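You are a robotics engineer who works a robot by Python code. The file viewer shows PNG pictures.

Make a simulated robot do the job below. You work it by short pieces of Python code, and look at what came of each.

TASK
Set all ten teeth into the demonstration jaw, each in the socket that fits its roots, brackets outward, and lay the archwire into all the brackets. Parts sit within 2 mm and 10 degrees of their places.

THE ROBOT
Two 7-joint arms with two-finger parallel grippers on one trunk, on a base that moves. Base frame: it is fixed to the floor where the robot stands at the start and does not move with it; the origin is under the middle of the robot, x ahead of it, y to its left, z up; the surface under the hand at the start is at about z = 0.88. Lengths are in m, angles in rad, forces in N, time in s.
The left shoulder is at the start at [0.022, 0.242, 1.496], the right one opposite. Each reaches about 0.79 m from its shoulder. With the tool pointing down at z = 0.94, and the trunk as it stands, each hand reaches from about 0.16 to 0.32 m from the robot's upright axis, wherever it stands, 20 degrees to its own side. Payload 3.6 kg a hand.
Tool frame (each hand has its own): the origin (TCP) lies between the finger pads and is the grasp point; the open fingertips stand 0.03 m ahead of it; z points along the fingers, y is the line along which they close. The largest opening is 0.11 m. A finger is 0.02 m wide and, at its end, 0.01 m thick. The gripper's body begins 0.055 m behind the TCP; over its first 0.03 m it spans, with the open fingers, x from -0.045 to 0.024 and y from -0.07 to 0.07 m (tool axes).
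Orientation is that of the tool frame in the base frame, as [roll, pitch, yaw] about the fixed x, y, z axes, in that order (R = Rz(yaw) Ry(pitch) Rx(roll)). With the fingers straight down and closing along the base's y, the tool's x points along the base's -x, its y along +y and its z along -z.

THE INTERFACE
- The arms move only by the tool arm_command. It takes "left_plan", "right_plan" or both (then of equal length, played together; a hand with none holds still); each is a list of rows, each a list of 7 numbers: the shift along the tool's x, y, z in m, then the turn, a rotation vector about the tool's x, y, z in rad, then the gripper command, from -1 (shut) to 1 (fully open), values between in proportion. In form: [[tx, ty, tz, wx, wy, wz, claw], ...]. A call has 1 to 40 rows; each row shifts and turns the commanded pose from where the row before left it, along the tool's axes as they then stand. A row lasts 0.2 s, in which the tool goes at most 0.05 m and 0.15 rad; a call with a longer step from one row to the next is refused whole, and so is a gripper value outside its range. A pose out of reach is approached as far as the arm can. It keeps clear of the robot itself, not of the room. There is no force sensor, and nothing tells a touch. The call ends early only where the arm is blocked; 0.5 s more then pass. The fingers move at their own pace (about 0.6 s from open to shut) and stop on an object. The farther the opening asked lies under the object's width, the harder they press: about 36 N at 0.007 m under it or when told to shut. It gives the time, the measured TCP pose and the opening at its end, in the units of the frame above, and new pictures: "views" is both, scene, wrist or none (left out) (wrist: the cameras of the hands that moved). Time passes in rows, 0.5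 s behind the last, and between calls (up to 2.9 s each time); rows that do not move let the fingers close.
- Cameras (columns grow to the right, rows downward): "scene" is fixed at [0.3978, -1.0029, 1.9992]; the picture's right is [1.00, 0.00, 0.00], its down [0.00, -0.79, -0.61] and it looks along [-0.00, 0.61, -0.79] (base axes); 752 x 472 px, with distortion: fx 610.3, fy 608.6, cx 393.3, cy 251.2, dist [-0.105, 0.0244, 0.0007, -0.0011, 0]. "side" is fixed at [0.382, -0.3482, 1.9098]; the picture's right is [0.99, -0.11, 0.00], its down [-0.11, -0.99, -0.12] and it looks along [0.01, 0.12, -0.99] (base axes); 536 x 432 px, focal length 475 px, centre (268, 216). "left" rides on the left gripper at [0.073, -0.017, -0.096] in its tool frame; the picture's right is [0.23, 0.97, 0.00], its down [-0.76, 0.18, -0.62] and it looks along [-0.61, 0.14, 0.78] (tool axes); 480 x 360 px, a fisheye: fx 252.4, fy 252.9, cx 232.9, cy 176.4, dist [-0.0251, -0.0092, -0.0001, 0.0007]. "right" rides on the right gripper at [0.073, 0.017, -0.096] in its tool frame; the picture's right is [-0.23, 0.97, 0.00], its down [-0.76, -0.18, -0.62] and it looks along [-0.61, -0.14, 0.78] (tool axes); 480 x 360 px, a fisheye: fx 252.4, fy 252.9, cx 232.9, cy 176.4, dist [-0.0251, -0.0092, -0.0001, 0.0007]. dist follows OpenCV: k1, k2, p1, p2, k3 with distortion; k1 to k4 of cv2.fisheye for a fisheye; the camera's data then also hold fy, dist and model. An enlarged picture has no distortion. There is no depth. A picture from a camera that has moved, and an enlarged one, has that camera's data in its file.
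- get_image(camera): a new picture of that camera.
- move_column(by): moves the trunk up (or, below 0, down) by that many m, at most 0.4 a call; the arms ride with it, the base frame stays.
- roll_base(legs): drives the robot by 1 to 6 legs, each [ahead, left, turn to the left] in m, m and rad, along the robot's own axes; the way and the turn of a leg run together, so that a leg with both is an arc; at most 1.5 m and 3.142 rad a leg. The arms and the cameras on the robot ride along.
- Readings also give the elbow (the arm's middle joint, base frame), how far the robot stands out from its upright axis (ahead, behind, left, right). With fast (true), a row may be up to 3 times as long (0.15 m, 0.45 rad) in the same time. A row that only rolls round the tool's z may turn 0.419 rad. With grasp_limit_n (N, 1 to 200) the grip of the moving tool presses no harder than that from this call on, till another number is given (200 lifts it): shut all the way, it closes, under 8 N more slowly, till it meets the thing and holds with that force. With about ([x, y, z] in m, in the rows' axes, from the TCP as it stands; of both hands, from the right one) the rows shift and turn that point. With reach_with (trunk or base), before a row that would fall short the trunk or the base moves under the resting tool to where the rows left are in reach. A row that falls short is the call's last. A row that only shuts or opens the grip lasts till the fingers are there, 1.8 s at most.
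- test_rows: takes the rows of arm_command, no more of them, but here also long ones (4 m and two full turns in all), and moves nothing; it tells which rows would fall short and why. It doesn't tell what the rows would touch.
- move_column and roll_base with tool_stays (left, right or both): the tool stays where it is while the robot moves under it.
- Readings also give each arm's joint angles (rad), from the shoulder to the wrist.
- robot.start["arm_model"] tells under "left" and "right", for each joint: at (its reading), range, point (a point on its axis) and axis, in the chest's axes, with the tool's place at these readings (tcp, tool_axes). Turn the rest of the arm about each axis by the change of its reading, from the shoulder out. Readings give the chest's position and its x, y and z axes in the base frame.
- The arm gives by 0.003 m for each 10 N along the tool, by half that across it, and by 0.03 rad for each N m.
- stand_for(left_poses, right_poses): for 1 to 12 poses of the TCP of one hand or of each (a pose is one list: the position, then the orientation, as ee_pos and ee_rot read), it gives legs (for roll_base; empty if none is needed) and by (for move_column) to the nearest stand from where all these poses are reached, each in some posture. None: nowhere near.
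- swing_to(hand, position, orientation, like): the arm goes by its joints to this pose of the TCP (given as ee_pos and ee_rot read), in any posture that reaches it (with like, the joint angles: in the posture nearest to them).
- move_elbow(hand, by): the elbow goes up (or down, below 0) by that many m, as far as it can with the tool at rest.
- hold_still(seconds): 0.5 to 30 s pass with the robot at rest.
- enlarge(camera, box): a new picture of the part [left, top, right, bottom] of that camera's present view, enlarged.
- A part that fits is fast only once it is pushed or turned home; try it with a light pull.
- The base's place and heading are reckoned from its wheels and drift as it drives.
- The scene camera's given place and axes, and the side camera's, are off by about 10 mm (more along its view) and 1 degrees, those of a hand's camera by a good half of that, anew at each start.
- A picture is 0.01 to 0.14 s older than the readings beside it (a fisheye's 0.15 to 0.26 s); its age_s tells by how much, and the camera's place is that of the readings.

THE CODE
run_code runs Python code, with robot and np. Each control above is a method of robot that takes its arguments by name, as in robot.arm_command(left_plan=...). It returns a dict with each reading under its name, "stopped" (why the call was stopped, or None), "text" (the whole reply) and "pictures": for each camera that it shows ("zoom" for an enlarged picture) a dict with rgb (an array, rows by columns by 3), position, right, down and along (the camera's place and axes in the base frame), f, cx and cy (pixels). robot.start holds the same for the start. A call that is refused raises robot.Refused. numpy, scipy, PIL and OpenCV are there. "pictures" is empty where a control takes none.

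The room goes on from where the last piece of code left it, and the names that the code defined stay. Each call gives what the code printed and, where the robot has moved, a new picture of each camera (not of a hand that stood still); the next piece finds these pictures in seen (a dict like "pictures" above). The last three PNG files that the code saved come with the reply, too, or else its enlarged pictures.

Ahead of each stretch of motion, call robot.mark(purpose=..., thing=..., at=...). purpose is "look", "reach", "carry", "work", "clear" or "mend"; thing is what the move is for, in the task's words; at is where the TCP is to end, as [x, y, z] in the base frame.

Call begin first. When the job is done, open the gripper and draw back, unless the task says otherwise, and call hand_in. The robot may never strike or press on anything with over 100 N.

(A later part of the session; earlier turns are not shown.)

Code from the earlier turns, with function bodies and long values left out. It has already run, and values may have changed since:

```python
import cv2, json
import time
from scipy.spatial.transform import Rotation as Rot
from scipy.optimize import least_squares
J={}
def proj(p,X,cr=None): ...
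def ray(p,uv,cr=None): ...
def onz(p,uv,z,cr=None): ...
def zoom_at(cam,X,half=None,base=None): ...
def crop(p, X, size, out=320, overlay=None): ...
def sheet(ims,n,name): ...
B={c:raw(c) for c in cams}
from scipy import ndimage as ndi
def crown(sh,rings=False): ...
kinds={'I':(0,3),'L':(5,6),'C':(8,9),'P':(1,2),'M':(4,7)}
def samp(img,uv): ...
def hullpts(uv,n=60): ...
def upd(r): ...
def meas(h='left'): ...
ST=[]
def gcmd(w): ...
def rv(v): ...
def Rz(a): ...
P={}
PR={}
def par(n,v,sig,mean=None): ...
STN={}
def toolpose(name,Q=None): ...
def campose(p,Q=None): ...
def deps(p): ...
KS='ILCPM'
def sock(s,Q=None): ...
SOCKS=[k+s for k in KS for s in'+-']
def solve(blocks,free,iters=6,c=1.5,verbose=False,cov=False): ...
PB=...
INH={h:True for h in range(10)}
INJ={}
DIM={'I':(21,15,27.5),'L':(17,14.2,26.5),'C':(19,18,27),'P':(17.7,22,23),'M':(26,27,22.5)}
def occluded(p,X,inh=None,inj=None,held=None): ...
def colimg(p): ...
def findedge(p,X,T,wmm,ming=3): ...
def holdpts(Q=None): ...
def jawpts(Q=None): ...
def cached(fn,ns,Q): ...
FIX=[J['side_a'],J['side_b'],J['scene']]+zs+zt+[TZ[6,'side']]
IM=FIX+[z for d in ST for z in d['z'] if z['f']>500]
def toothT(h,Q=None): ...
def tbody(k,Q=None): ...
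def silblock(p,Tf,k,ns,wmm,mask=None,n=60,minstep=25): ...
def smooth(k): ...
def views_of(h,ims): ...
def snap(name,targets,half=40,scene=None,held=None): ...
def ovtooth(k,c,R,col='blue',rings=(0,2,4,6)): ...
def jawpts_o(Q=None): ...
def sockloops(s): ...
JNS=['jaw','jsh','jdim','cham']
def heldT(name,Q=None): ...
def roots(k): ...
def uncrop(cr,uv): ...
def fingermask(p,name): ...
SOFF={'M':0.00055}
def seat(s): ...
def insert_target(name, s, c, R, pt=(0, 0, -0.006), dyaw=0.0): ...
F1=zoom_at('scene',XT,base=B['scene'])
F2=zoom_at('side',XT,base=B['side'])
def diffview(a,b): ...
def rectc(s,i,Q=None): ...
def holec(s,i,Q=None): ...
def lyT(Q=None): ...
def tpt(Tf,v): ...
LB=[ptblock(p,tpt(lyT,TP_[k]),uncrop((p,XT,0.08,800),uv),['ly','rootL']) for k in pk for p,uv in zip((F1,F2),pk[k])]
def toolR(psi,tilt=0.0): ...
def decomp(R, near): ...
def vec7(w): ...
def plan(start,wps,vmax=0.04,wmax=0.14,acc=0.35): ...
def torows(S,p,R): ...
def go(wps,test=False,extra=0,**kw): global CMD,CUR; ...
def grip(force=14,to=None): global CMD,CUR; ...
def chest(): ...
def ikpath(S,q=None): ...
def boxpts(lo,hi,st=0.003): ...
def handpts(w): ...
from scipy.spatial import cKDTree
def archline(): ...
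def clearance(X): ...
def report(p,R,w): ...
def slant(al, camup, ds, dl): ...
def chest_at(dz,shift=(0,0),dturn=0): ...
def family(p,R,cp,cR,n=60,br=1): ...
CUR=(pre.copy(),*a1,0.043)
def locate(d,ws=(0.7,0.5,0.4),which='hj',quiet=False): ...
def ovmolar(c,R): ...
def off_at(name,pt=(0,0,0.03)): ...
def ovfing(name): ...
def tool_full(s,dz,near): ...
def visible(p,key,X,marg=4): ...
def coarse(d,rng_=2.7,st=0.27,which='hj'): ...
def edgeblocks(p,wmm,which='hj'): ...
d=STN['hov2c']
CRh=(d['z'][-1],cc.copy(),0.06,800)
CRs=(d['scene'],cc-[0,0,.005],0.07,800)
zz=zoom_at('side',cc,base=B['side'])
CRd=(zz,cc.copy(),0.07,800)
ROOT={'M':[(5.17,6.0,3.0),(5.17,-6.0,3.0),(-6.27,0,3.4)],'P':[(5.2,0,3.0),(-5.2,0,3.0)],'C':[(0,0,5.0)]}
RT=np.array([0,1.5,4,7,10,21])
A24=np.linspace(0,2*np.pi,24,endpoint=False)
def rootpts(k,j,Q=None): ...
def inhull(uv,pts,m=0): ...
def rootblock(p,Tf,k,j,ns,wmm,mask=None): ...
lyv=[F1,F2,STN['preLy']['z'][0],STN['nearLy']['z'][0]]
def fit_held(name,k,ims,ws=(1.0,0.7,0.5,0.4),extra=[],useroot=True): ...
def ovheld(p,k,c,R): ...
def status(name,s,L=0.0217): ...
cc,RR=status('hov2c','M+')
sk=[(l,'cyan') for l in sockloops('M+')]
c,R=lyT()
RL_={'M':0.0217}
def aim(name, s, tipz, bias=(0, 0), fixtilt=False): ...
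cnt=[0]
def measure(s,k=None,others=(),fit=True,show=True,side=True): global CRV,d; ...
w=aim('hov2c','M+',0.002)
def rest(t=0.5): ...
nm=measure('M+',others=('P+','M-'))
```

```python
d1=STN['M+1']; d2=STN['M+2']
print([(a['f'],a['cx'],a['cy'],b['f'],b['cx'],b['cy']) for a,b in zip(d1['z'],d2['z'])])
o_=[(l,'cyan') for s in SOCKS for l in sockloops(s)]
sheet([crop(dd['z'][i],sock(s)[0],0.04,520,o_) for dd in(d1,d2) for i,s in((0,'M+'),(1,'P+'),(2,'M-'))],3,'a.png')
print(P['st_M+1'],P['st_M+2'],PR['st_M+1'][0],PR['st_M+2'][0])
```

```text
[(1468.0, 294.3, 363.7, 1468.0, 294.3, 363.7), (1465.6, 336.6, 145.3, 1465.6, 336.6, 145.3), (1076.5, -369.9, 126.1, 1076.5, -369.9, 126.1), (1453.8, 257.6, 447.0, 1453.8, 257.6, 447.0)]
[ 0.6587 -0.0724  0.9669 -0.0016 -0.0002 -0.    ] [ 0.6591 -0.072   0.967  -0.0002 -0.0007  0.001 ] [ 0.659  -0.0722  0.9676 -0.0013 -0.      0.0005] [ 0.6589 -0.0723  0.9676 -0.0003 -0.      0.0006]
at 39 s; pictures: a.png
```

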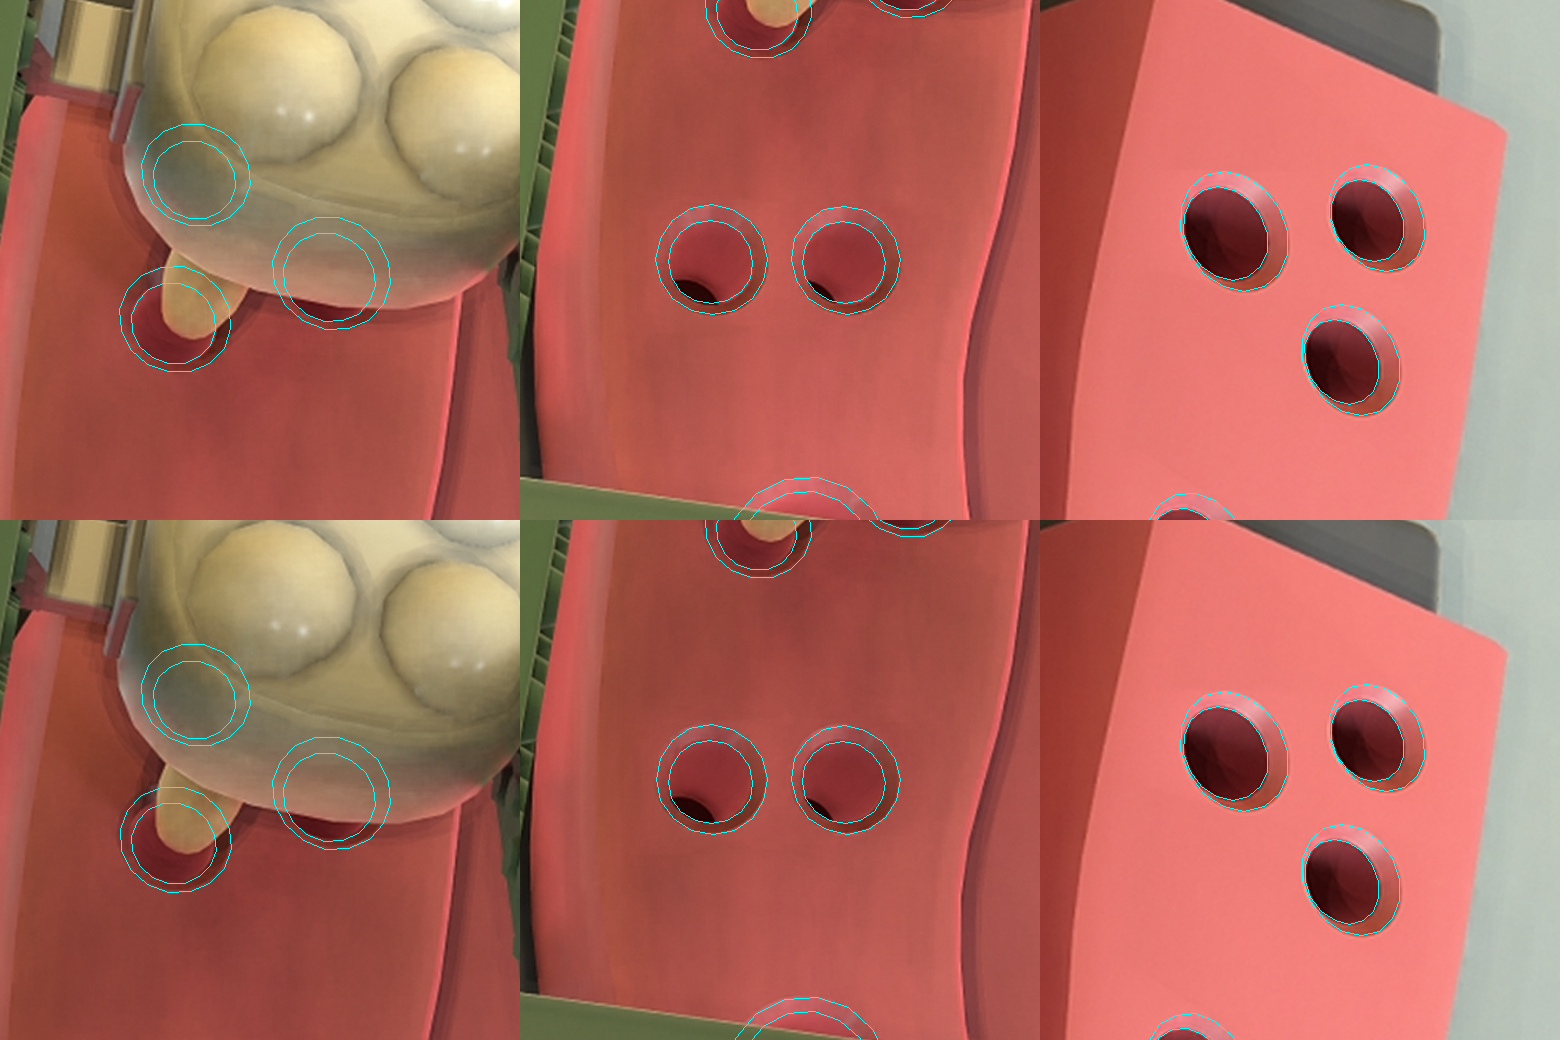

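```python
import inspect
_coarse_scores={}
def coarse_c(d,rng_=2.7,st=0.27,which='hj',ncand=4):
    n='st_'+d['name']; g=np.arange(-rng_,rng_+.01,st)*1e-3; Gd=np.stack(np.meshgrid(g,g,g,indexing='ij'),-1).reshape(-1,3); L=[]
    for p in d['z']:
        if p['f']<450: continue
        for key,fn in(('h',holdpts),('j',jawpts),('jo',jawpts_o)):
            if key[0] not in which: continue
            X,T=fn(P); i=visible(p,key,X,15)
            if len(i)<4: continue
            X,T=X[i],T[i]; uv=proj(p,X); t=proj(p,X+T*1e-4)-uv; t/=np.linalg.norm(t,axis=1,keepdims=True); nn=np.stack([t[:,1],-t[:,0]],1)
            Jn=np.stack([((proj(p,X-e*1e-4)-uv)*nn).sum(1)/1e-4 for e in np.eye(3)],1)
            s=np.arange(-70,70.1,0.5); pos=uv[:,None]+s[None,:,None]*nn[:,None]; ch=[ndi.gaussian_filter1d(samp(c,pos),2.5,axis=1,order=1)*2 for c in colimg(p)]
            if key=='j':
                out=np.cross([0,0,1.],T); sg=np.sign(((proj(p,X+out*1e-4)-uv)*nn).sum(1)); pr=np.maximum((ch[0]+ch[1])*sg[:,None],0)
            else: pr=np.sqrt(sum(c**2 for c in ch))
            pr=pr/(pr+(4 if key!='h' else 6)); L.append((X,Jn,pr*(0.6 if key=='jo' else 1)))
    if not L: print('no landmarks'); return []
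    X,Jn,pr=[np.concatenate([l[k] for l in L]) for k in range(3)]
    w=1/(5+np.array([len(a) for a in cKDTree(X).query_ball_point(X,0.02)])); w/=w.sum()
    k=np.clip(np.round((Gd@Jn.T+70)*2).astype(int),0,280); sc=pr[np.arange(len(X))[None,:],k]@w-0.001*(Gd**2).sum(1)*1e6; out=[]
    for _ in range(ncand):
        j=sc.argmax(); out.append(Gd[j].copy()); sc[np.linalg.norm(Gd-Gd[j],axis=1)<0.0007]=-9
    return out
def locate(d,ws=(0.55,0.45,0.4,0.35),which='hj',quiet=False,ncand=3):
    n='st_'+d['name']; P[n]=PR[n][0].copy(); res=[]
    for c_ in coarse_c(d,which=which,ncand=ncand):
        P[n]=PR[n][0].copy(); P[n][:3]+=c_
        for wmm in ws:
            bl=[b for p in d['z'] if p['f']>450 for b in edgeblocks(p,wmm,which)]
            if bl: solve(bl+d.get('xb',[]),[n],iters=2,c=1.0)
        if not bl: continue
        r=np.concatenate([f(P) for f,_ in bl]); res.append(((1/(1+(r/0.4)**2)).sum(),P[n].copy(),len(r),np.median(np.abs(r)),np.percentile(np.abs(r),90)))
    if not res: P[n]=PR[n][0].copy(); print('NO FIT'); return
    res.sort(key=lambda a:-a[0]); P[n]=res[0][1]; tp,tR=toolpose(d['name']); cp,cR=d['cmd']
    if not quiet: print(d['name'],'scores',[round(a[0]) for a in res],'n',res[0][2],'med %.2f p90 %.2f'%res[0][3:],'vis-read',((P[n]-PR[n][0])*1e3).round(1),'act-cmd',((tp-cp)*1e3).round(1),(Rot.from_matrix(tR@cR.T).as_rotvec()*1e3).round(1))
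t0=time.time(); locate(d1); locate(d2); print(time.time()-t0)
fit_held(nm,'M',[d['z'][-1],d['scene'],d['side']]); c,R=status(nm,'M+')
P_ih=P['ih'].copy(); fit_held(nm,'M',[d['z'][-1]]); status(nm,'M+'); P['ih']=P_ih
```

```text
M+1 scores [286, 285, 120] n 344 med 0.13 p90 0.38 vis-read [-0.3 -0.2 -0.7 -0.3 -0.2 -0.5] act-cmd [-0.8  1.5 -0.5] [ 2.5 -2.1 -1.1]
M+2 scores [282, 281, 119] n 345 med 0.12 p90 0.34 vis-read [ 0.1  0.1 -1.   0.5 -0.2 -0.8] act-cmd [-0.5  1.7 -0.8] [ 2.2 -2.  -1.1]
1.9770586490631104
n 166 med 0.38 p90 0.97
in hand [-4.75  3.4  31.67] [ 0.15 -0.19  0.12] moved [-0.09  0.07  0.38] sd [0.1 0.  0.1 7.7 2.5 3.3] [46, 28, 48, 28, 0, 0, 0, 0, 0, 16, 0, 0]
M+2 origin [-0.43  0.81 23.29] tip [-0.31  0.84  1.59] rot [ 0.09 -0.33  0.12]
n 77 med 0.2 p90 0.59
in hand [-4.5   3.37 31.23] [-0.25 -0.21  0.32] moved [ 0.16  0.04 -0.07] sd [0.1 0.  0.2 9.2 3.4 3.8] [49, 28, 0, 0]
M+2 origin [-0.4   1.04 23.74] tip [-0.31  1.08  2.04] rot [ 0.11 -0.25 -0.33]
at 39 s; pictures: none, as the robot has not moved
```

```python
w1=aim(nm,'M+',0.0008,bias=(0,-0.1)); w2=aim(nm,'M+',-0.0025,bias=(0,-0.1))
go([(*w1,0,0.0012),(*w2,0,0.0017)]); rest()
nm=measure('M+',others=('P+','M-'))
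```

```text
4 rows t 40.2 cmd [ 0.6605 -0.0737  0.9633] meas-cmd mm [ 1.   0.9 -0.1] rot mrad [ 2.3 -2.2 -1.4] w 0.0329 q [1.114, 1.847, -1.777, 1.995, 0.26, -0.948, -0.838] elb [0.3914, 0.1221, 1.2669]
rest t 40.7 [-0.1  0.1  0.1] w 0.0329
M+3 scores [274, 274, 112] n 322 med 0.09 p90 0.34 vis-read [-0.1 -0.2 -0.8  0.2 -0.3 -0.8] act-cmd [-0.1  0.9 -1.4] [ 2.  -1.6 -1.3]
n 168 med 0.3 p90 0.91
in hand [-4.66  3.39 31.52] [ 0.14 -0.16  0.1 ] moved [-0.    0.05  0.23] sd [0.1 0.  0.1 7.6 2.5 3.2] [46, 28, 50, 28, 0, 0, 0, 0, 0, 16, 0, 0]
  slip since last [ 0.09 -0.01 -0.15] [-0.02  0.03 -0.03]
M+3 origin [-0.85 -0.56 18.8 ] tip [-0.74 -0.53 -2.9 ] rot [ 0.08 -0.28  0.1 ]
at 41 s; pictures: scene, left, side, a.png
```

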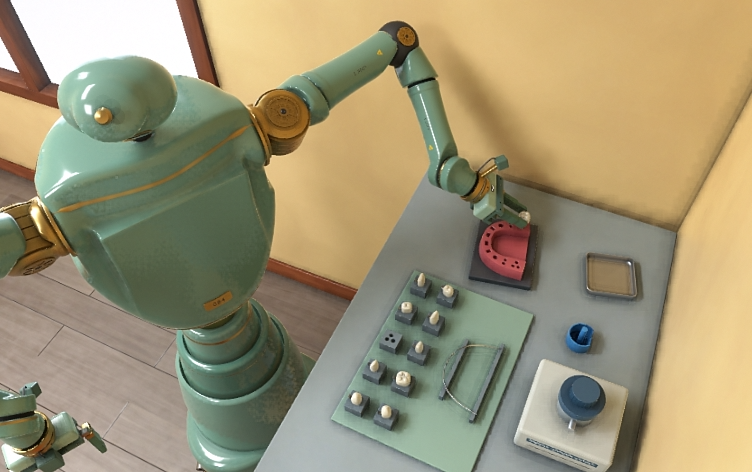

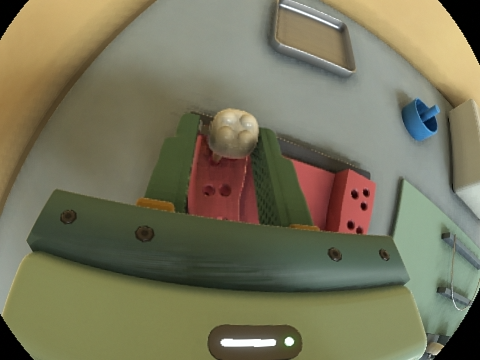

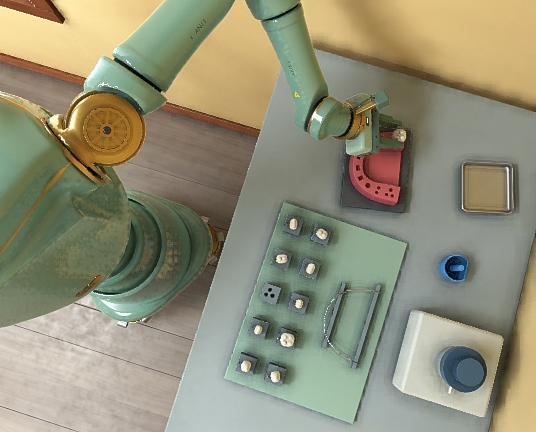

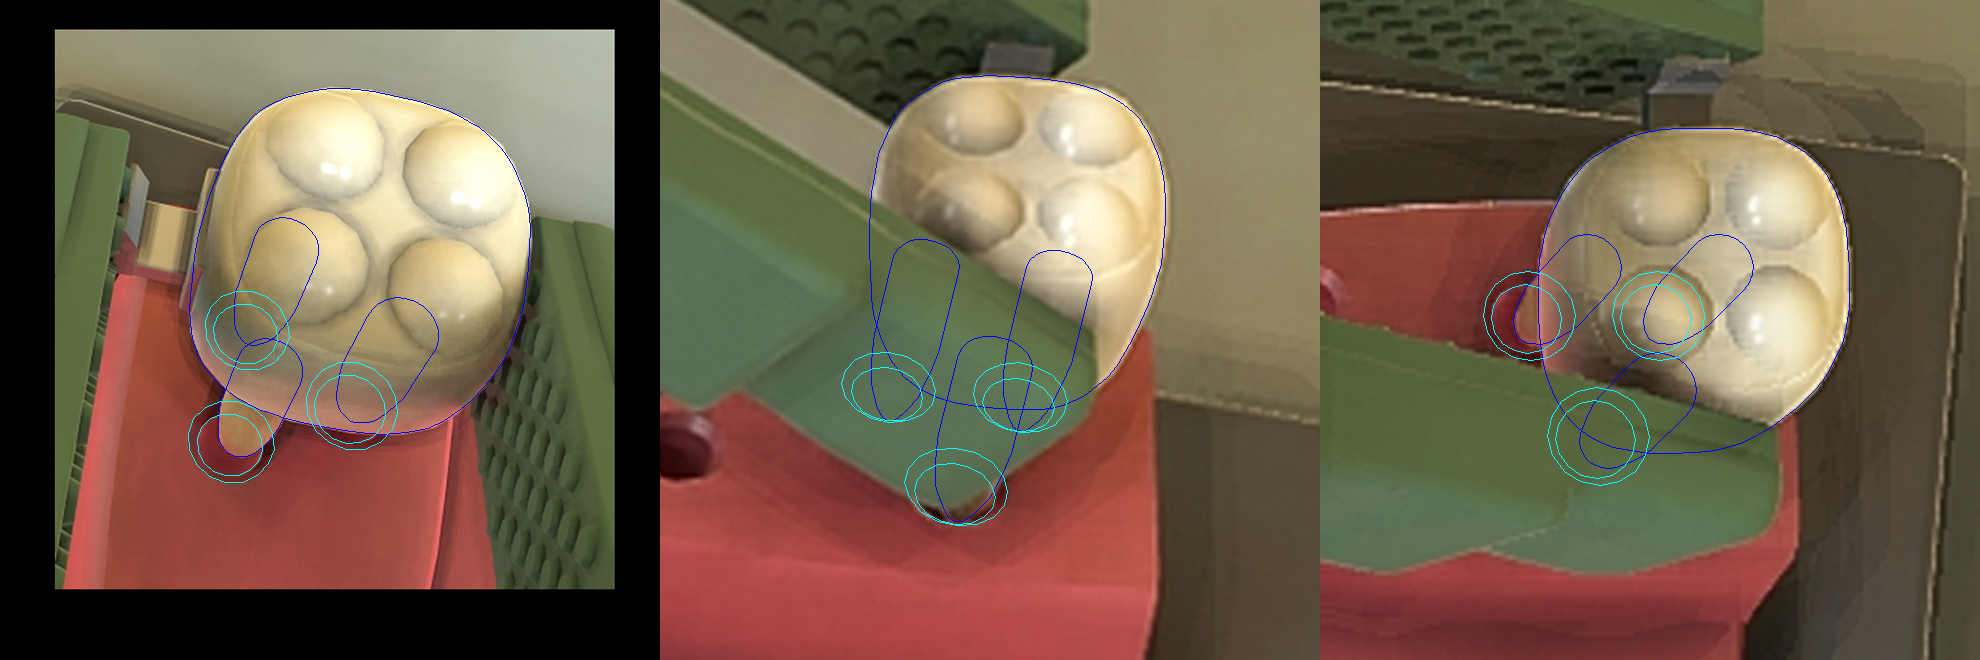

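```python
w1=aim(nm,'M+',-0.0042); w2=aim(nm,'M+',-0.008)
go([(*w1,0,0.0014),(*w2,0,0.002)]); rest()
nm=measure('M+',others=('P+','M-'))
```

```text
4 rows t 42.0 cmd [ 0.66   -0.0729  0.9582] meas-cmd mm [ 0.1 -0.  -0.9] rot mrad [ 3.3 -3.3 -0.8] w 0.0329 q [1.112, 1.834, -1.792, 1.988, 0.243, -0.953, -0.812] elb [0.3958, 0.1225, 1.2681]
rest t 42.5 [ 0.3 -0.1  0.5] w 0.0329
M+4 scores [244, 244, 108] n 290 med 0.09 p90 0.35 vis-read [ 0.3  0.1 -0.3  0.4  0.1 -1. ] act-cmd [-0.3  0.6 -1.1] [ 3.6 -1.  -0.9]
n 163 med 0.45 p90 1.02
in hand [-4.68  3.41 31.57] [ 0.17 -0.04  0.03] moved [-0.02  0.08  0.28] sd [0.1 0.  0.1 7.3 2.7 3.2] [49, 30, 50, 27, 0, 0, 0, 0, 0, 7, 0, 0]
  slip since last [-0.02  0.02  0.05] [ 0.03  0.12 -0.07]
M+4 origin [-0.46  0.12 13.88] tip [-0.33  0.12 -7.82] rot [-0.   -0.33  0.2 ]
at 42 s; pictures: scene, left, side, a.png
```

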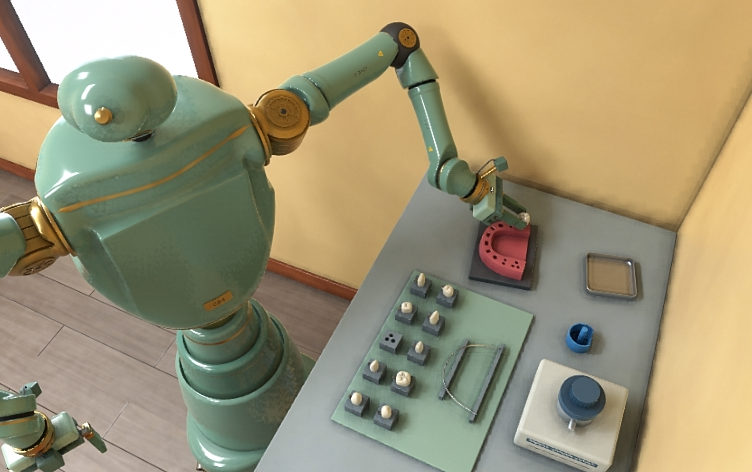

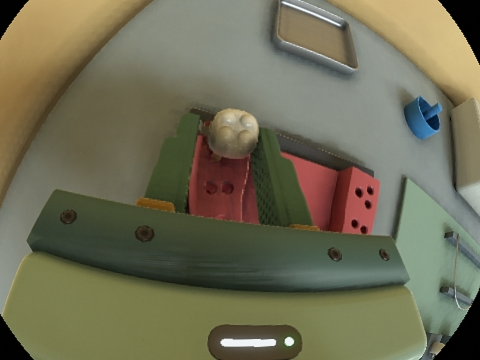

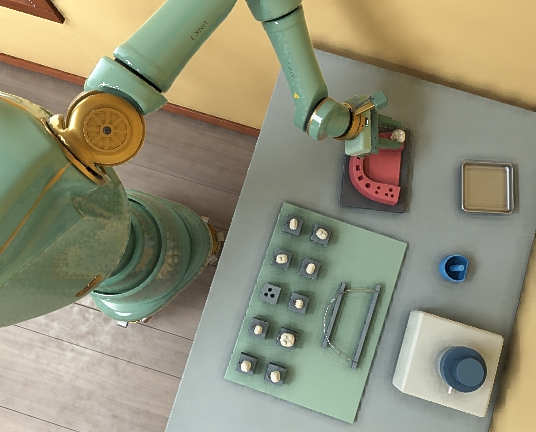

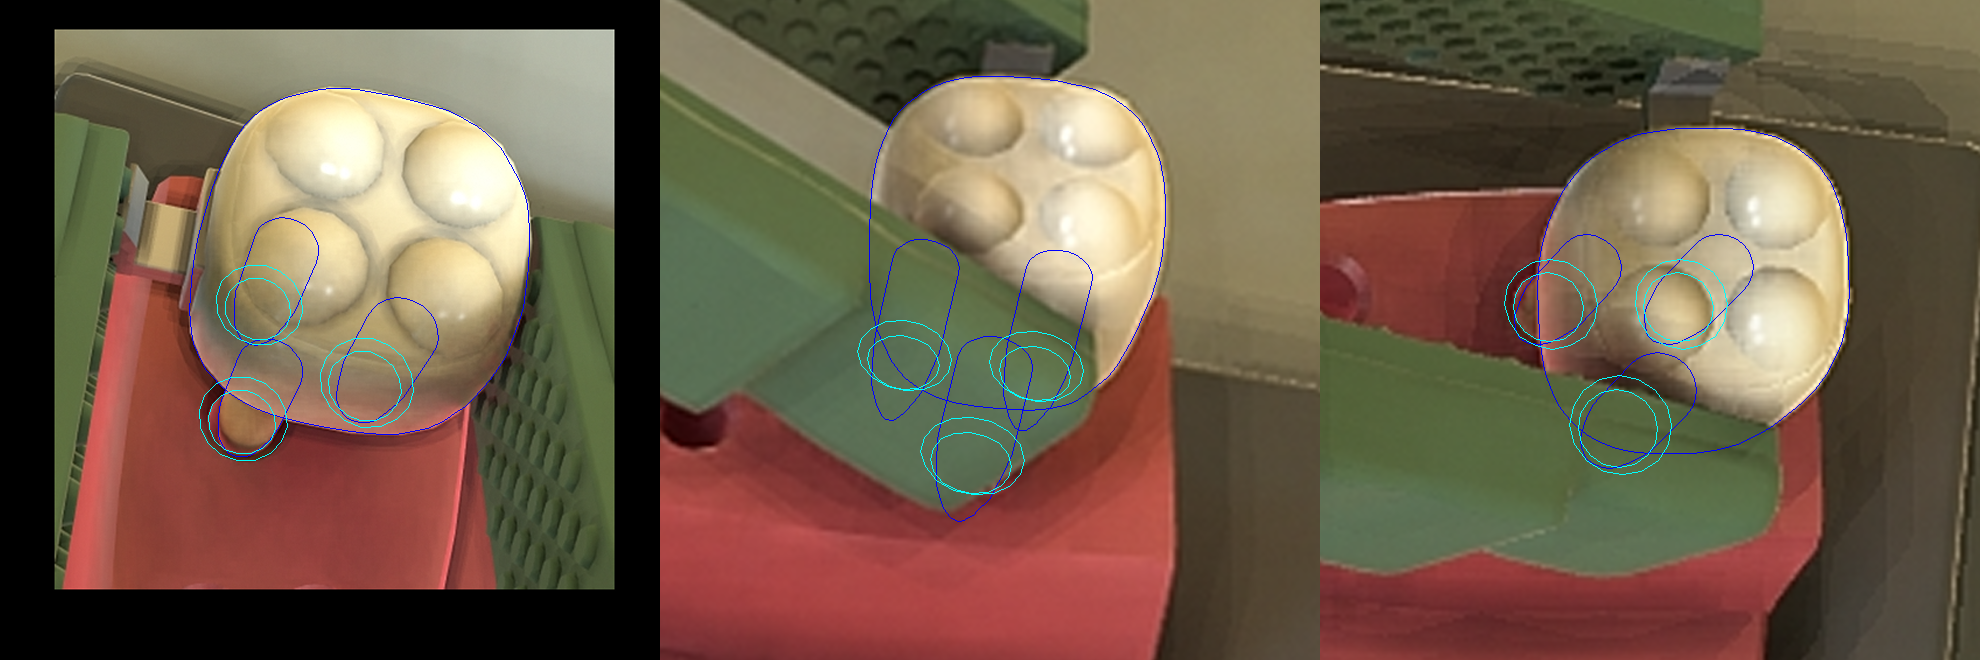

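```python
tp,tR=toolpose(nm); cl=report(tp,tR,0.033)['fing']['gum']; print(cl)
w2=aim(nm,'M+',-0.0078-(cl-2.0)*1e-3)
go([(*w2,0,0.0025)]); rest()
nm=measure('M+',others=('P+','M-'))
```

```text
10.4
4 rows t 43.5 cmd [ 0.6602 -0.0726  0.9498] meas-cmd mm [-0.3  0.6 -1.3] rot mrad [ 1.8 -1.2 -3.2] w 0.0329 q [1.107, 1.819, -1.81, 1.97, 0.215, -0.948, -0.782] elb [0.3965, 0.1165, 1.2631]
rest t 44.0 [ 0.   0.1 -0.1] w 0.0329
M+5 scores [220, 218, 97] n 270 med 0.10 p90 0.49 vis-read [ 0.2  0.4  0.3  0.5 -0.2 -1.5] act-cmd [-0.2  1.1 -1. ] [ 1.1 -0.8 -1.7]
n 127 med 0.27 p90 0.66
in hand [-4.73  3.22 31.25] [ 0.2  -1.7   1.28] moved [-0.07 -0.11 -0.04] sd [0.1 0.1 0.1 8.6 6.5 5.6] [46, 28, 51, 2, 0, 0, 0, 0, 0, 0, 0, 0]
  slip since last [-0.05 -0.19 -0.33] [ 0.03 -1.66  1.25]
M+5 origin [0.52 0.26 5.73] tip [  0.99   0.89 -15.96] rot [ 1.66 -1.22 -0.56]
at 44 s; pictures: scene, left, side, a.png
```

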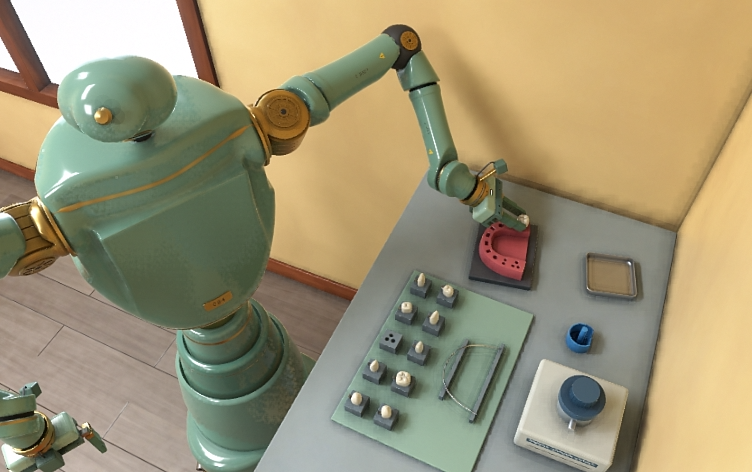

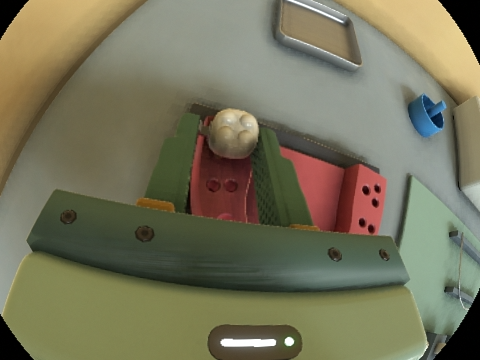

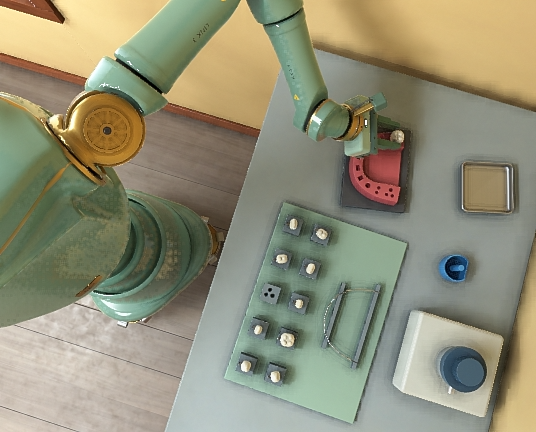

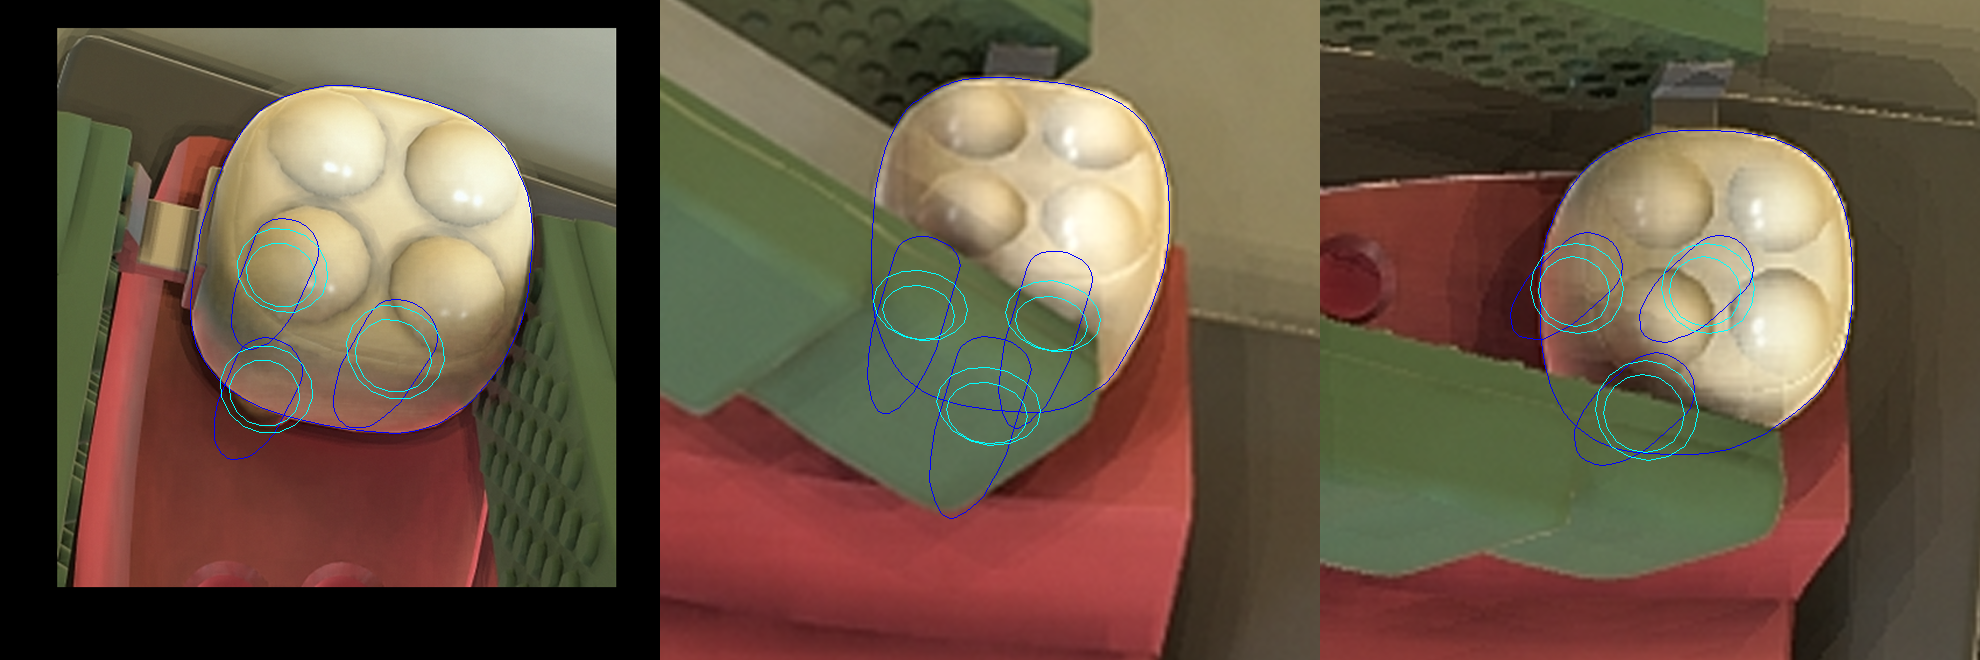

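```python
def release(w):
    global CUR
    r=upd(robot.arm_command(left_plan=[[0,0,0,0,0,0,gcmd(w)]])); CUR=CUR[:3]+(w,); print('released t',r['time_s'],'w',r['left_width'],r['stopped'])
robot.mark(purpose='clear',thing='first molar tooth',at=CUR[0].round(4).tolist())
release(0.042); rest()
def seatT(s,Q=None):
    Q=P if Q is None else Q
    c,b=seat(s); q=Q['j'+s]; R=Rz(b); return c+R@q[:3],R@rv(q[3:])
def check_seat(s,dd,ims,show=True,z0=0.0):
    k=s[0]; par('j'+s,[0,0,z0,0,0,0],[.0006,.0006,.003,.012,.012,.03],np.zeros(6)); Tf=lambda Q:seatT(s,Q)
    for wmm in(1.5,1.0,0.6,0.4):
        bl=[]
        for p in ims:
            fm=fingermask(p,dd['name']); others={a:b for a,b in INJ.items() if a!=s}
            q=dict(p); q.pop('st',None); q.pop('sst',None)
            bl.append(silblock(p,Tf,k,['j'+s],wmm,mask=lambda X,p=p,fm=fm:fm(X)|occ_teeth(p,X,others),n=90,minstep=10))
        sd=solve(bl,['j'+s],iters=3,verbose=wmm==0.4,cov=True)
    print('SEAT',s,(P['j'+s][:3]*1e3).round(2),np.degrees(P['j'+s][3:]).round(1),'sd',(sd['j'+s]*1e3).round(1),[len(f(P)) for f,_ in bl])
    c,R=seatT(s)
    if show: sheet([crop(p,c+[0,0,0.008],0.06,660,ovheld(p,k,c,R)[:1]+ovtooth(k,c,R,rings=())) for p in ims],len(ims),'a.png')
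def occ_teeth(p,X,inj):
    o,_=campose(p); occ=np.zeros(len(X),bool)
    for s in inj:
        c,b=seat(s); uv=proj(p,X); ppm=p['f']/np.linalg.norm(c-o)*1e-3
        occ|=inhull(uv,proj(p,tbody(s[0])@Rz(b).T+c),0.8*ppm)
    return occ
def look_seat(s,others=(),**kw):
    global d
    cnt[0]+=1; name=f'{s}s{cnt[0]}'; ctr=seat(s)[0]+[0,0,0.01]
    d=snap(name,[sock(o)[0] for o in others]+[ctr],half=40,scene=ctr); locate(d)
    z=zoom_at('side',ctr,base=B['side']); z['sst']=name; d['side']=z
    check_seat(s,d,[d['z'][-1],d['scene'],z],**kw)
INJ['M+']=4
look_seat('M+',('P+','M-'))
```

```text
released t 44.5 w 0.0418 None
rest t 45.0 [ 0.  -0.2 -0.1] w 0.0418
M+s6 scores [183, 87, 86] n 203 med 0.04 p90 0.23 vis-read [ 0.6 -0.7  0.5  0.9 -0.1 -1.3] act-cmd [-1.   1.1 -1.4] [ 1.4 -1.1 -1.7]
n 135 med 0.27 p90 0.67
SEAT M+ [ 0.39  0.32 -0.16] [ 0.6 -0.4 -0.5] sd [0.1 0.1 0.1 6.5 8.  8. ] [51, 29, 55]
at 45 s; pictures: scene, left, side, a.png
```

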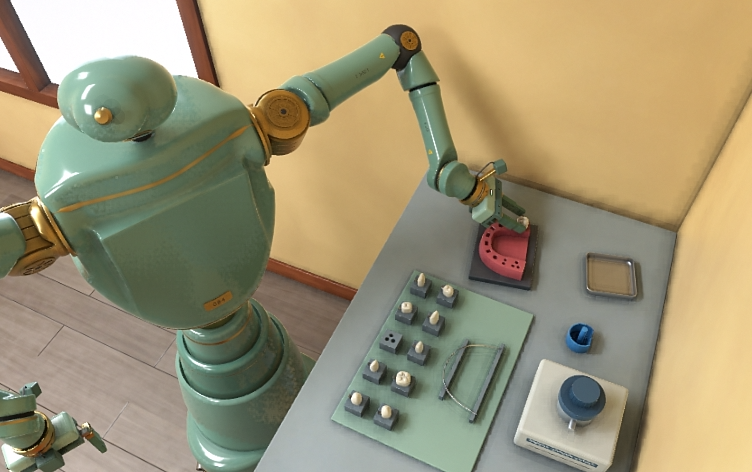

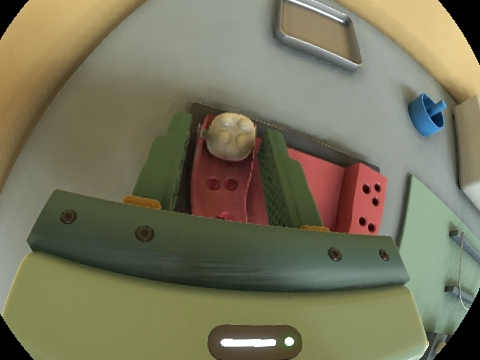

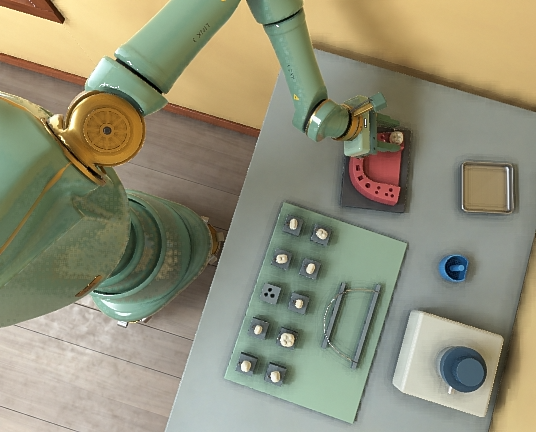

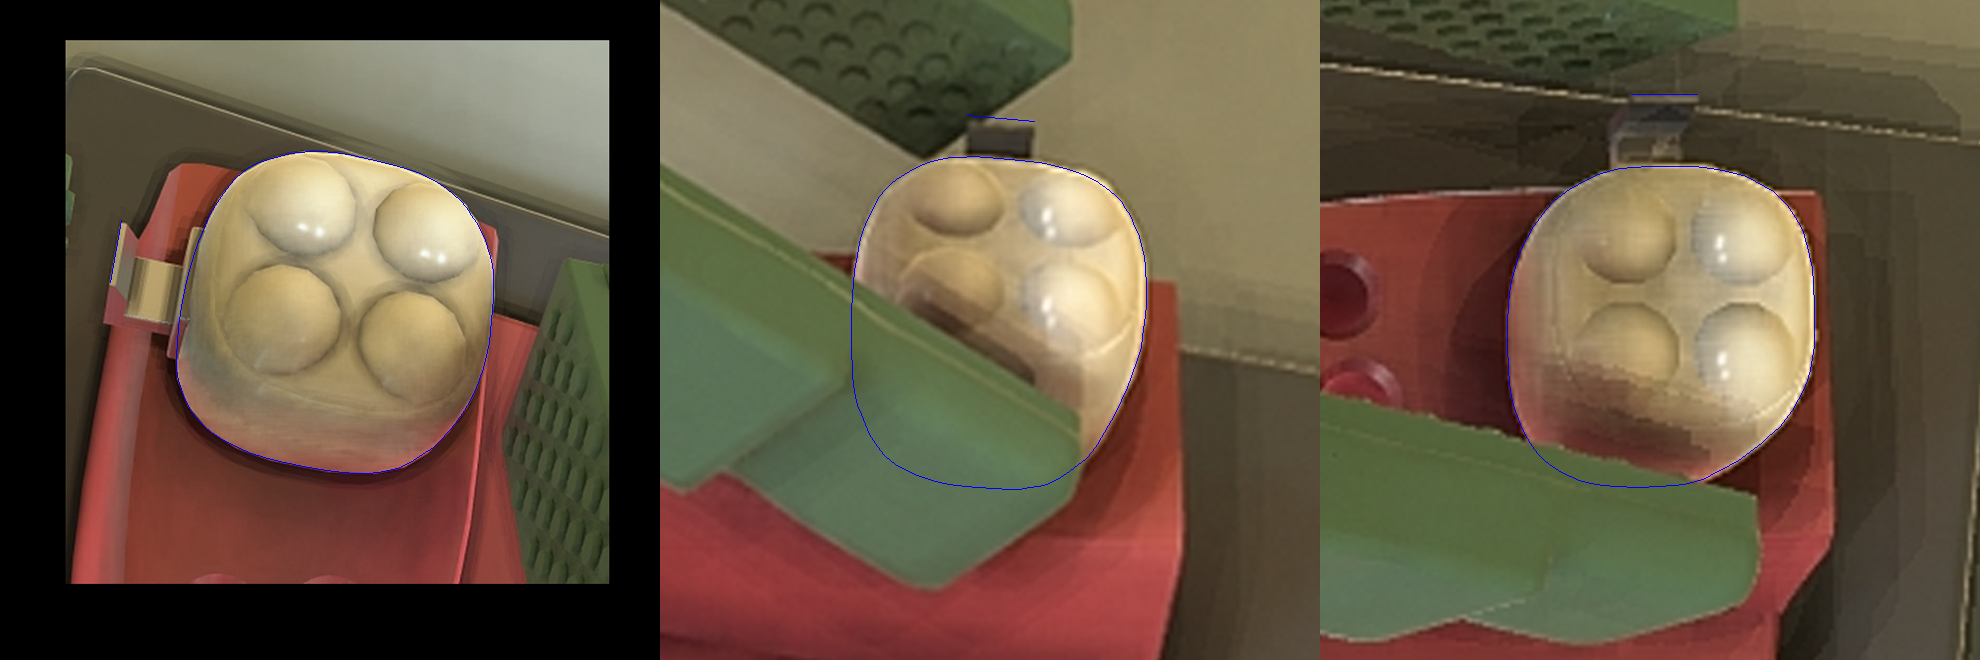

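```python
from scipy.interpolate import CubicSpline
def jloc(X): return (X-[*P['jaw'][:2],P['jaw'][3]])@Rz(P['jaw'][2])
ko=jloc(onz(J['side_a'],np.array([(846,210),(760,209),(680,208),(600,213),(520,229),(440,259),(370,301),(310,365),(268,445),(247,530)])/2,P['jaw'][3]))[:,:2]
ki=jloc(onz(J['side_a'],np.array([(853,386),(760,388),(680,387),(620,379),(560,377),(490,387),(430,415),(388,465),(365,540)])/2,P['jaw'][3]))[:,:2]
print((ko*1e3).round(1).tolist(),(ki*1e3).round(1).tolist())
GK=[]
for k_ in(ko,ki):
    full=np.vstack([k_,k_[::-1]*[1,-1]]); s_=np.concatenate([[0],np.cumsum(np.linalg.norm(np.diff(full,axis=0),axis=1))]); t_=CubicSpline(s_,full)(s_,1); t_/=np.linalg.norm(t_,axis=1,keepdims=True)
    u_=np.arange(0.003,s_[-1]-0.002,0.0025); Bm=CubicSpline(s_,np.eye(len(s_)))
    GK.append((full,t_[:,::-1]*[1,-1],Bm(u_),Bm(u_,1),len(k_)))
par('gum',np.zeros(len(ko)+len(ki)),0.001)
def gumpts(Q=None):
    Q=P if Q is None else Q
    j=Q['jaw']; R=Rz(j[2]); X=[];T=[];i0=0
    for full,nr,B0,B1,n in GK:
        o=Q['gum'][i0:i0+n]; i0+=n; K=full+nr*np.concatenate([o,o[::-1]])[:,None]; X.append(B0@K); T.append(B1@K)
    X=np.vstack(X);T=np.vstack(T); T/=np.linalg.norm(T,axis=1,keepdims=True)
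    return np.c_[X,np.zeros(len(X))]@R.T+[j[0],j[1],j[3]],np.c_[T,np.zeros(len(T))]@R.T
_vis0=visible
def visible(p,key,X,marg=4):
    if key!='g': return _vis0(p,key,X,marg)
    o,R=campose(p); dep=((X-o)@R)[:,2]; uv=proj(p,X); Hh,W=p['rgb'].shape[:2]
    i=np.where((dep>0.01)&(uv[:,0]>marg)&(uv[:,0]<W-marg)&(uv[:,1]>marg)&(uv[:,1]<Hh-marg))[0]
    if len(i): i=i[~occluded(p,X[i],{},p.get('inj'))]
    if len(i):
        _vis0(p,'j',X[i]); T=gumpts(P)[1][i]; nn=np.cross([0,0,1.],T)*0.002
        i=i[np.maximum(samp(p['_dist'],proj(p,X[i]+nn)),samp(p['_dist'],proj(p,X[i]-nn)))>0.8e-3*p['f']/dep[i]]
    return i
_eb0=edgeblocks
def edgeblocks(p,wmm,which='hj'):
    out=_eb0(p,wmm,which)
    if 'j' in which:
        X,T=gumpts(P); i=visible(p,'g',X)
        if len(i)>=4:
            e,n,ok,ppm=findedge(p,X[i],T[i],wmm,3); i,e,n=i[ok],e[ok],n[ok]
            if len(i)>=4:
                sig=max(0.8,0.2*ppm)*max(1,np.sqrt(len(i)/30)); ns=['jaw','gum']
                out.append((lambda Q:((proj(p,cached(gumpts,ns,Q)[i])-e)*n).sum(1)/sig,deps(p)+ns))
    return out
allims=FIX+[z for s in ST for z in s['z'] if z['f']>500]
for wmm in(1.2,0.8,0.5,0.4):
    bl=[b for p in allims for b in edgeblocks(p,wmm,'j') if 'gum' in b[1]]; solve(bl,['gum'],iters=3,verbose=True)
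print((P['gum']*1e3).round(2))
def globalBA(ws=(0.5,0.4),names=None):
    sts=[s for s in ST if names is None or s['name'] in names]
    ims=FIX+[z for s in sts for z in s['z'] if z['f']>500]
    free=['scene','side','hc','drift','hold','fing','screw','gum']+JNS+['st_'+s['name'] for s in sts]
    for wmm in ws:
        EB=[b for p in ims for b in edgeblocks(p,wmm)]
        sd=solve(EB+PB+XB,free,iters=2,verbose=True,cov=True)
    for k in('hc','scene','side','hold','jaw','jsh','fing'): print(k,P[k],(sd[k]*1e3).round(1))
XB=[]
globalBA()
def ovgum():
    X=gumpts()[0]; n=len(GK[0][2]); return [(X[:n],'yellow'),(X[n:],'yellow')]
sheet([crop(p,sock(s)[0],0.07,500,ovgum()) for p,s in[(J['side_a'],'C+'),(J['side_b'],'P-'),(J['scene'],'I-'),(STN['inM+']['z'][2],'C+'),(STN['M+3']['z'][1],'P+'),(STN['M+3']['z'][2],'M-')]],3,'a.png')
def densecrown(k):
    R_=crown(P['sh'+k]*1e3,True); X=np.vstack([(R_[i]*(1-u)+R_[i+1]*u) for i in range(6) for u in(0,.33,.66)]+[R_[-1]]); D=DIM[k][1]/2*1e-3
    return np.vstack([X,boxpts([D,-.003,.0063],[D+.0066,.003,.0143],.001)])
SPAN={k:(2*P['sh'+k][9:16].max()+0.0066) for k in kinds}; print(SPAN)
done=['M+']
for s in['M-','P-','C-','L-','I-','I+','L+','C+','P+']:
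    c,b=seat(s); T_=cKDTree(np.vstack([densecrown(o[0])@Rz(seat(o)[1]).T+seat(o)[0] for o in done])); R=toolR(np.degrees(b)-270)
    print(s,[[round(T_.query(handpts(SPAN[s[0]]+e)['fing']@R.T+c+Rz(b)@[0.0033,0,0.0345]+R[:,0]*dx)[0].min()*1e3,1) for e in(0,0.005)] for dx in(0,0.002)]); done.append(s)
```

```text
[[-87.8, -75.3], [-72.7, -73.7], [-58.6, -72.1], [-44.6, -69.5], [-30.9, -64.8], [-17.3, -57.7], [-5.8, -48.5], [3.6, -35.7], [9.5, -20.4], [11.7, -4.7]] [[-91.8, -43.6], [-75.5, -41.2], [-61.5, -39.7], [-50.9, -39.9], [-40.3, -38.9], [-28.3, -35.6], [-18.2, -29.3], [-11.8, -19.4], [-9.0, -5.5]]
n 1913 med 0.56 p90 1.36
n 1782 med 0.49 p90 1.24
n 1574 med 0.42 p90 1.16
n 1480 med 0.37 p90 1.04
[-1.11 -0.85 -0.99 -0.33 -0.88 -1.01 -1.01 -0.83 -1.05 -0.79 -0.78 -0.32 -0.27 -0.55  0.07 -0.59 -0.34 -0.    0.09]
n 9571 med 0.17 p90 0.73
n 9804 med 0.19 p90 0.7
hc [ 0.0717 -0.0165 -0.0992 -0.0068  0.0223  0.0143] [0.2 0.1 0.4 0.5 0.5 0.7]
scene [ 0.0112  0.0004  0.0219  0.0106 -0.015  -0.0071] [1.3 1.3 1.2 1.  1.  0.8]
side [-0.0006 -0.01    0.0144  0.0042  0.0018 -0.0132] [2.5 1.7 0.9 1.7 2.6 0.7]
hold [ 0.4492 -0.2356 -0.4287  0.0748  0.0618  0.0358  0.9111  0.023 ] [0.3 0.3 0.7 0.1 0.1 0.  0.5 2. ]
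jaw [ 0.5999 -0.1177  2.919   0.9209] [0.3 0.2 0.7 0.5]
jsh [ 0.      0.0124  0.1741 -0.0075  0.0337  0.5795 -0.0243  0.0474  1.0472 -0.046   0.0552  1.2919 -0.072   0.057   1.4488] [0.  0.  4.5 0.  0.  5.4 0.  0.  0.1 0.1 0.1 1.1 0.1 0.1 1. ]
fing [0.0097 0.0009 0.0298] [0.1 0.1 0.3]
{'I': np.float64(0.021576668147695002), 'L': np.float64(0.0204753172292317), 'C': np.float64(0.024537160604976876), 'P': np.float64(0.02883187149814477), 'M': np.float64(0.03359325239585519)}
M- [[np.float64(71.8), np.float64(69.3)], [np.float64(71.7), np.float64(69.2)]]
P- [[np.float64(2.9), np.float64(3.7)], [np.float64(4.8), np.float64(5.5)]]
C- [[np.float64(3.4), np.float64(4.0)], [np.float64(5.3), np.float64(5.9)]]
L- [[np.float64(0.7), np.float64(1.0)], [np.float64(2.6), np.float64(2.9)]]
I- [[np.float64(4.5), np.float64(5.8)], [np.float64(6.3), np.float64(7.4)]]
I+ [[np.float64(4.6), np.float64(5.8)], [np.float64(6.5), np.float64(7.5)]]
L+ [[np.float64(1.8), np.float64(3.0)], [np.float64(3.7), np.float64(4.7)]]
C+ [[np.float64(4.8), np.float64(6.4)], [np.float64(6.5), np.float64(7.9)]]
P+ [[np.float64(2.9), np.float64(3.7)], [np.float64(1.0), np.float64(1.9)]]
at 45 s; pictures: a.png
```

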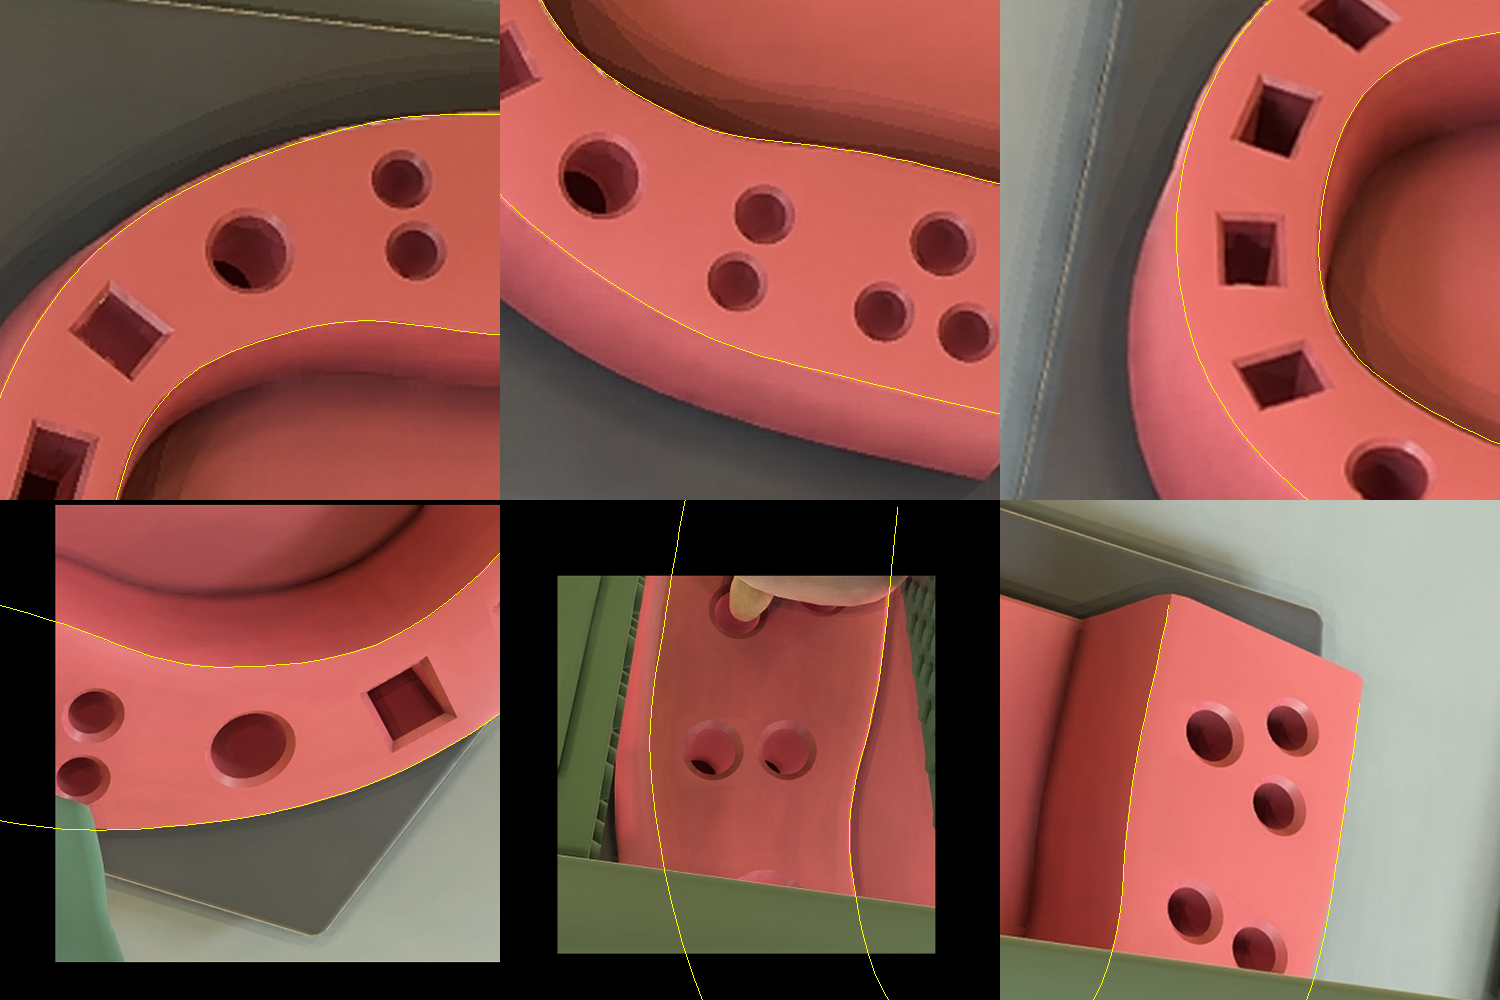

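```python
Xg,Tg=gumpts(); n=len(GK[0][2]); Lg=jloc(Xg[:n])[:,:2]*1e3
for k in KS:
    c=jloc(seat(k+'-')[0])[:2]*1e3; dist=np.linalg.norm(Lg-c,axis=1); j=dist.argmin()
    near=Lg[np.linalg.norm(Lg-Lg[j],axis=1)<13]; u,s_,vt=np.linalg.svd(near-near.mean(0)); t_=vt[0]*np.sign(vt[0][1]-vt[0][0])
    print(k,c.round(1),'edge dist',dist[j].round(1),'minus D/2',round(dist[j]-DIM[k][1]/2,1),'normal',np.degrees(np.arctan2(-t_[0],t_[1])).round(1),'socket',np.degrees(P['jsh'][3*KS.index(k)+2]).round(1))
# smooth curve through the bracket slots
def slotpt(k,b=None):
    u,v,b0=P['jsh'][3*KS.index(k):3*KS.index(k)+3]; b=b0 if b is None else b; r=DIM[k][1]/2*1e-3+0.003+SOFF.get(k,0); return np.array([u+r*np.cos(b),v+r*np.sin(b)])*1e3,b
def f(x):
    a,bb,x0,nn,bc=x; r=[]
    for k in KS:
        p_,b=slotpt(k,bc if k=='C' else None); X_=max((p_[0]-x0+bb)/bb,1e-6); Y_=p_[1]/a
        r+=[((X_**nn+Y_**nn)**(1/nn)-1)*80,np.degrees(np.arctan2(Y_**(nn-1)/a,X_**(nn-1)/bb)-b)*0.3]
    return r
s=least_squares(f,[75,100,11,2,1.0]); print(s.x,np.degrees(s.x[4]),np.round(s.fun,2),[slotpt(k)[0].round(1) for k in KS])
```

```text
I [ 0.  12.4] edge dist 10.1 minus D/2 2.6 normal 10.0 socket 10.0
L [-7.5 33.7] edge dist 9.8 minus D/2 2.7 normal 33.5 socket 33.2
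C [-24.3  47.4] edge dist 11.6 minus D/2 2.6 normal 56.5 socket 60.0
P [-46.   55.2] edge dist 13.8 minus D/2 2.8 normal 73.5 socket 74.0
M [-72.   57.5] edge dist 15.4 minus D/2 1.9 normal 83.2 socket 83.0
[ 75.0533 106.6568  11.3189   2.3679   0.9898] 56.70997865126936 [-0.07 -0.46  0.04  0.22  0.03 -0.    0.08 -0.32 -0.08  0.37] [array([10.3, 14.2]), array([ 1. , 39.3]), array([-18.3,  57.8]), array([-42.1,  68.7]), array([-70. ,  73.9])]
at 45 s; pictures: none, as the robot has not moved
```

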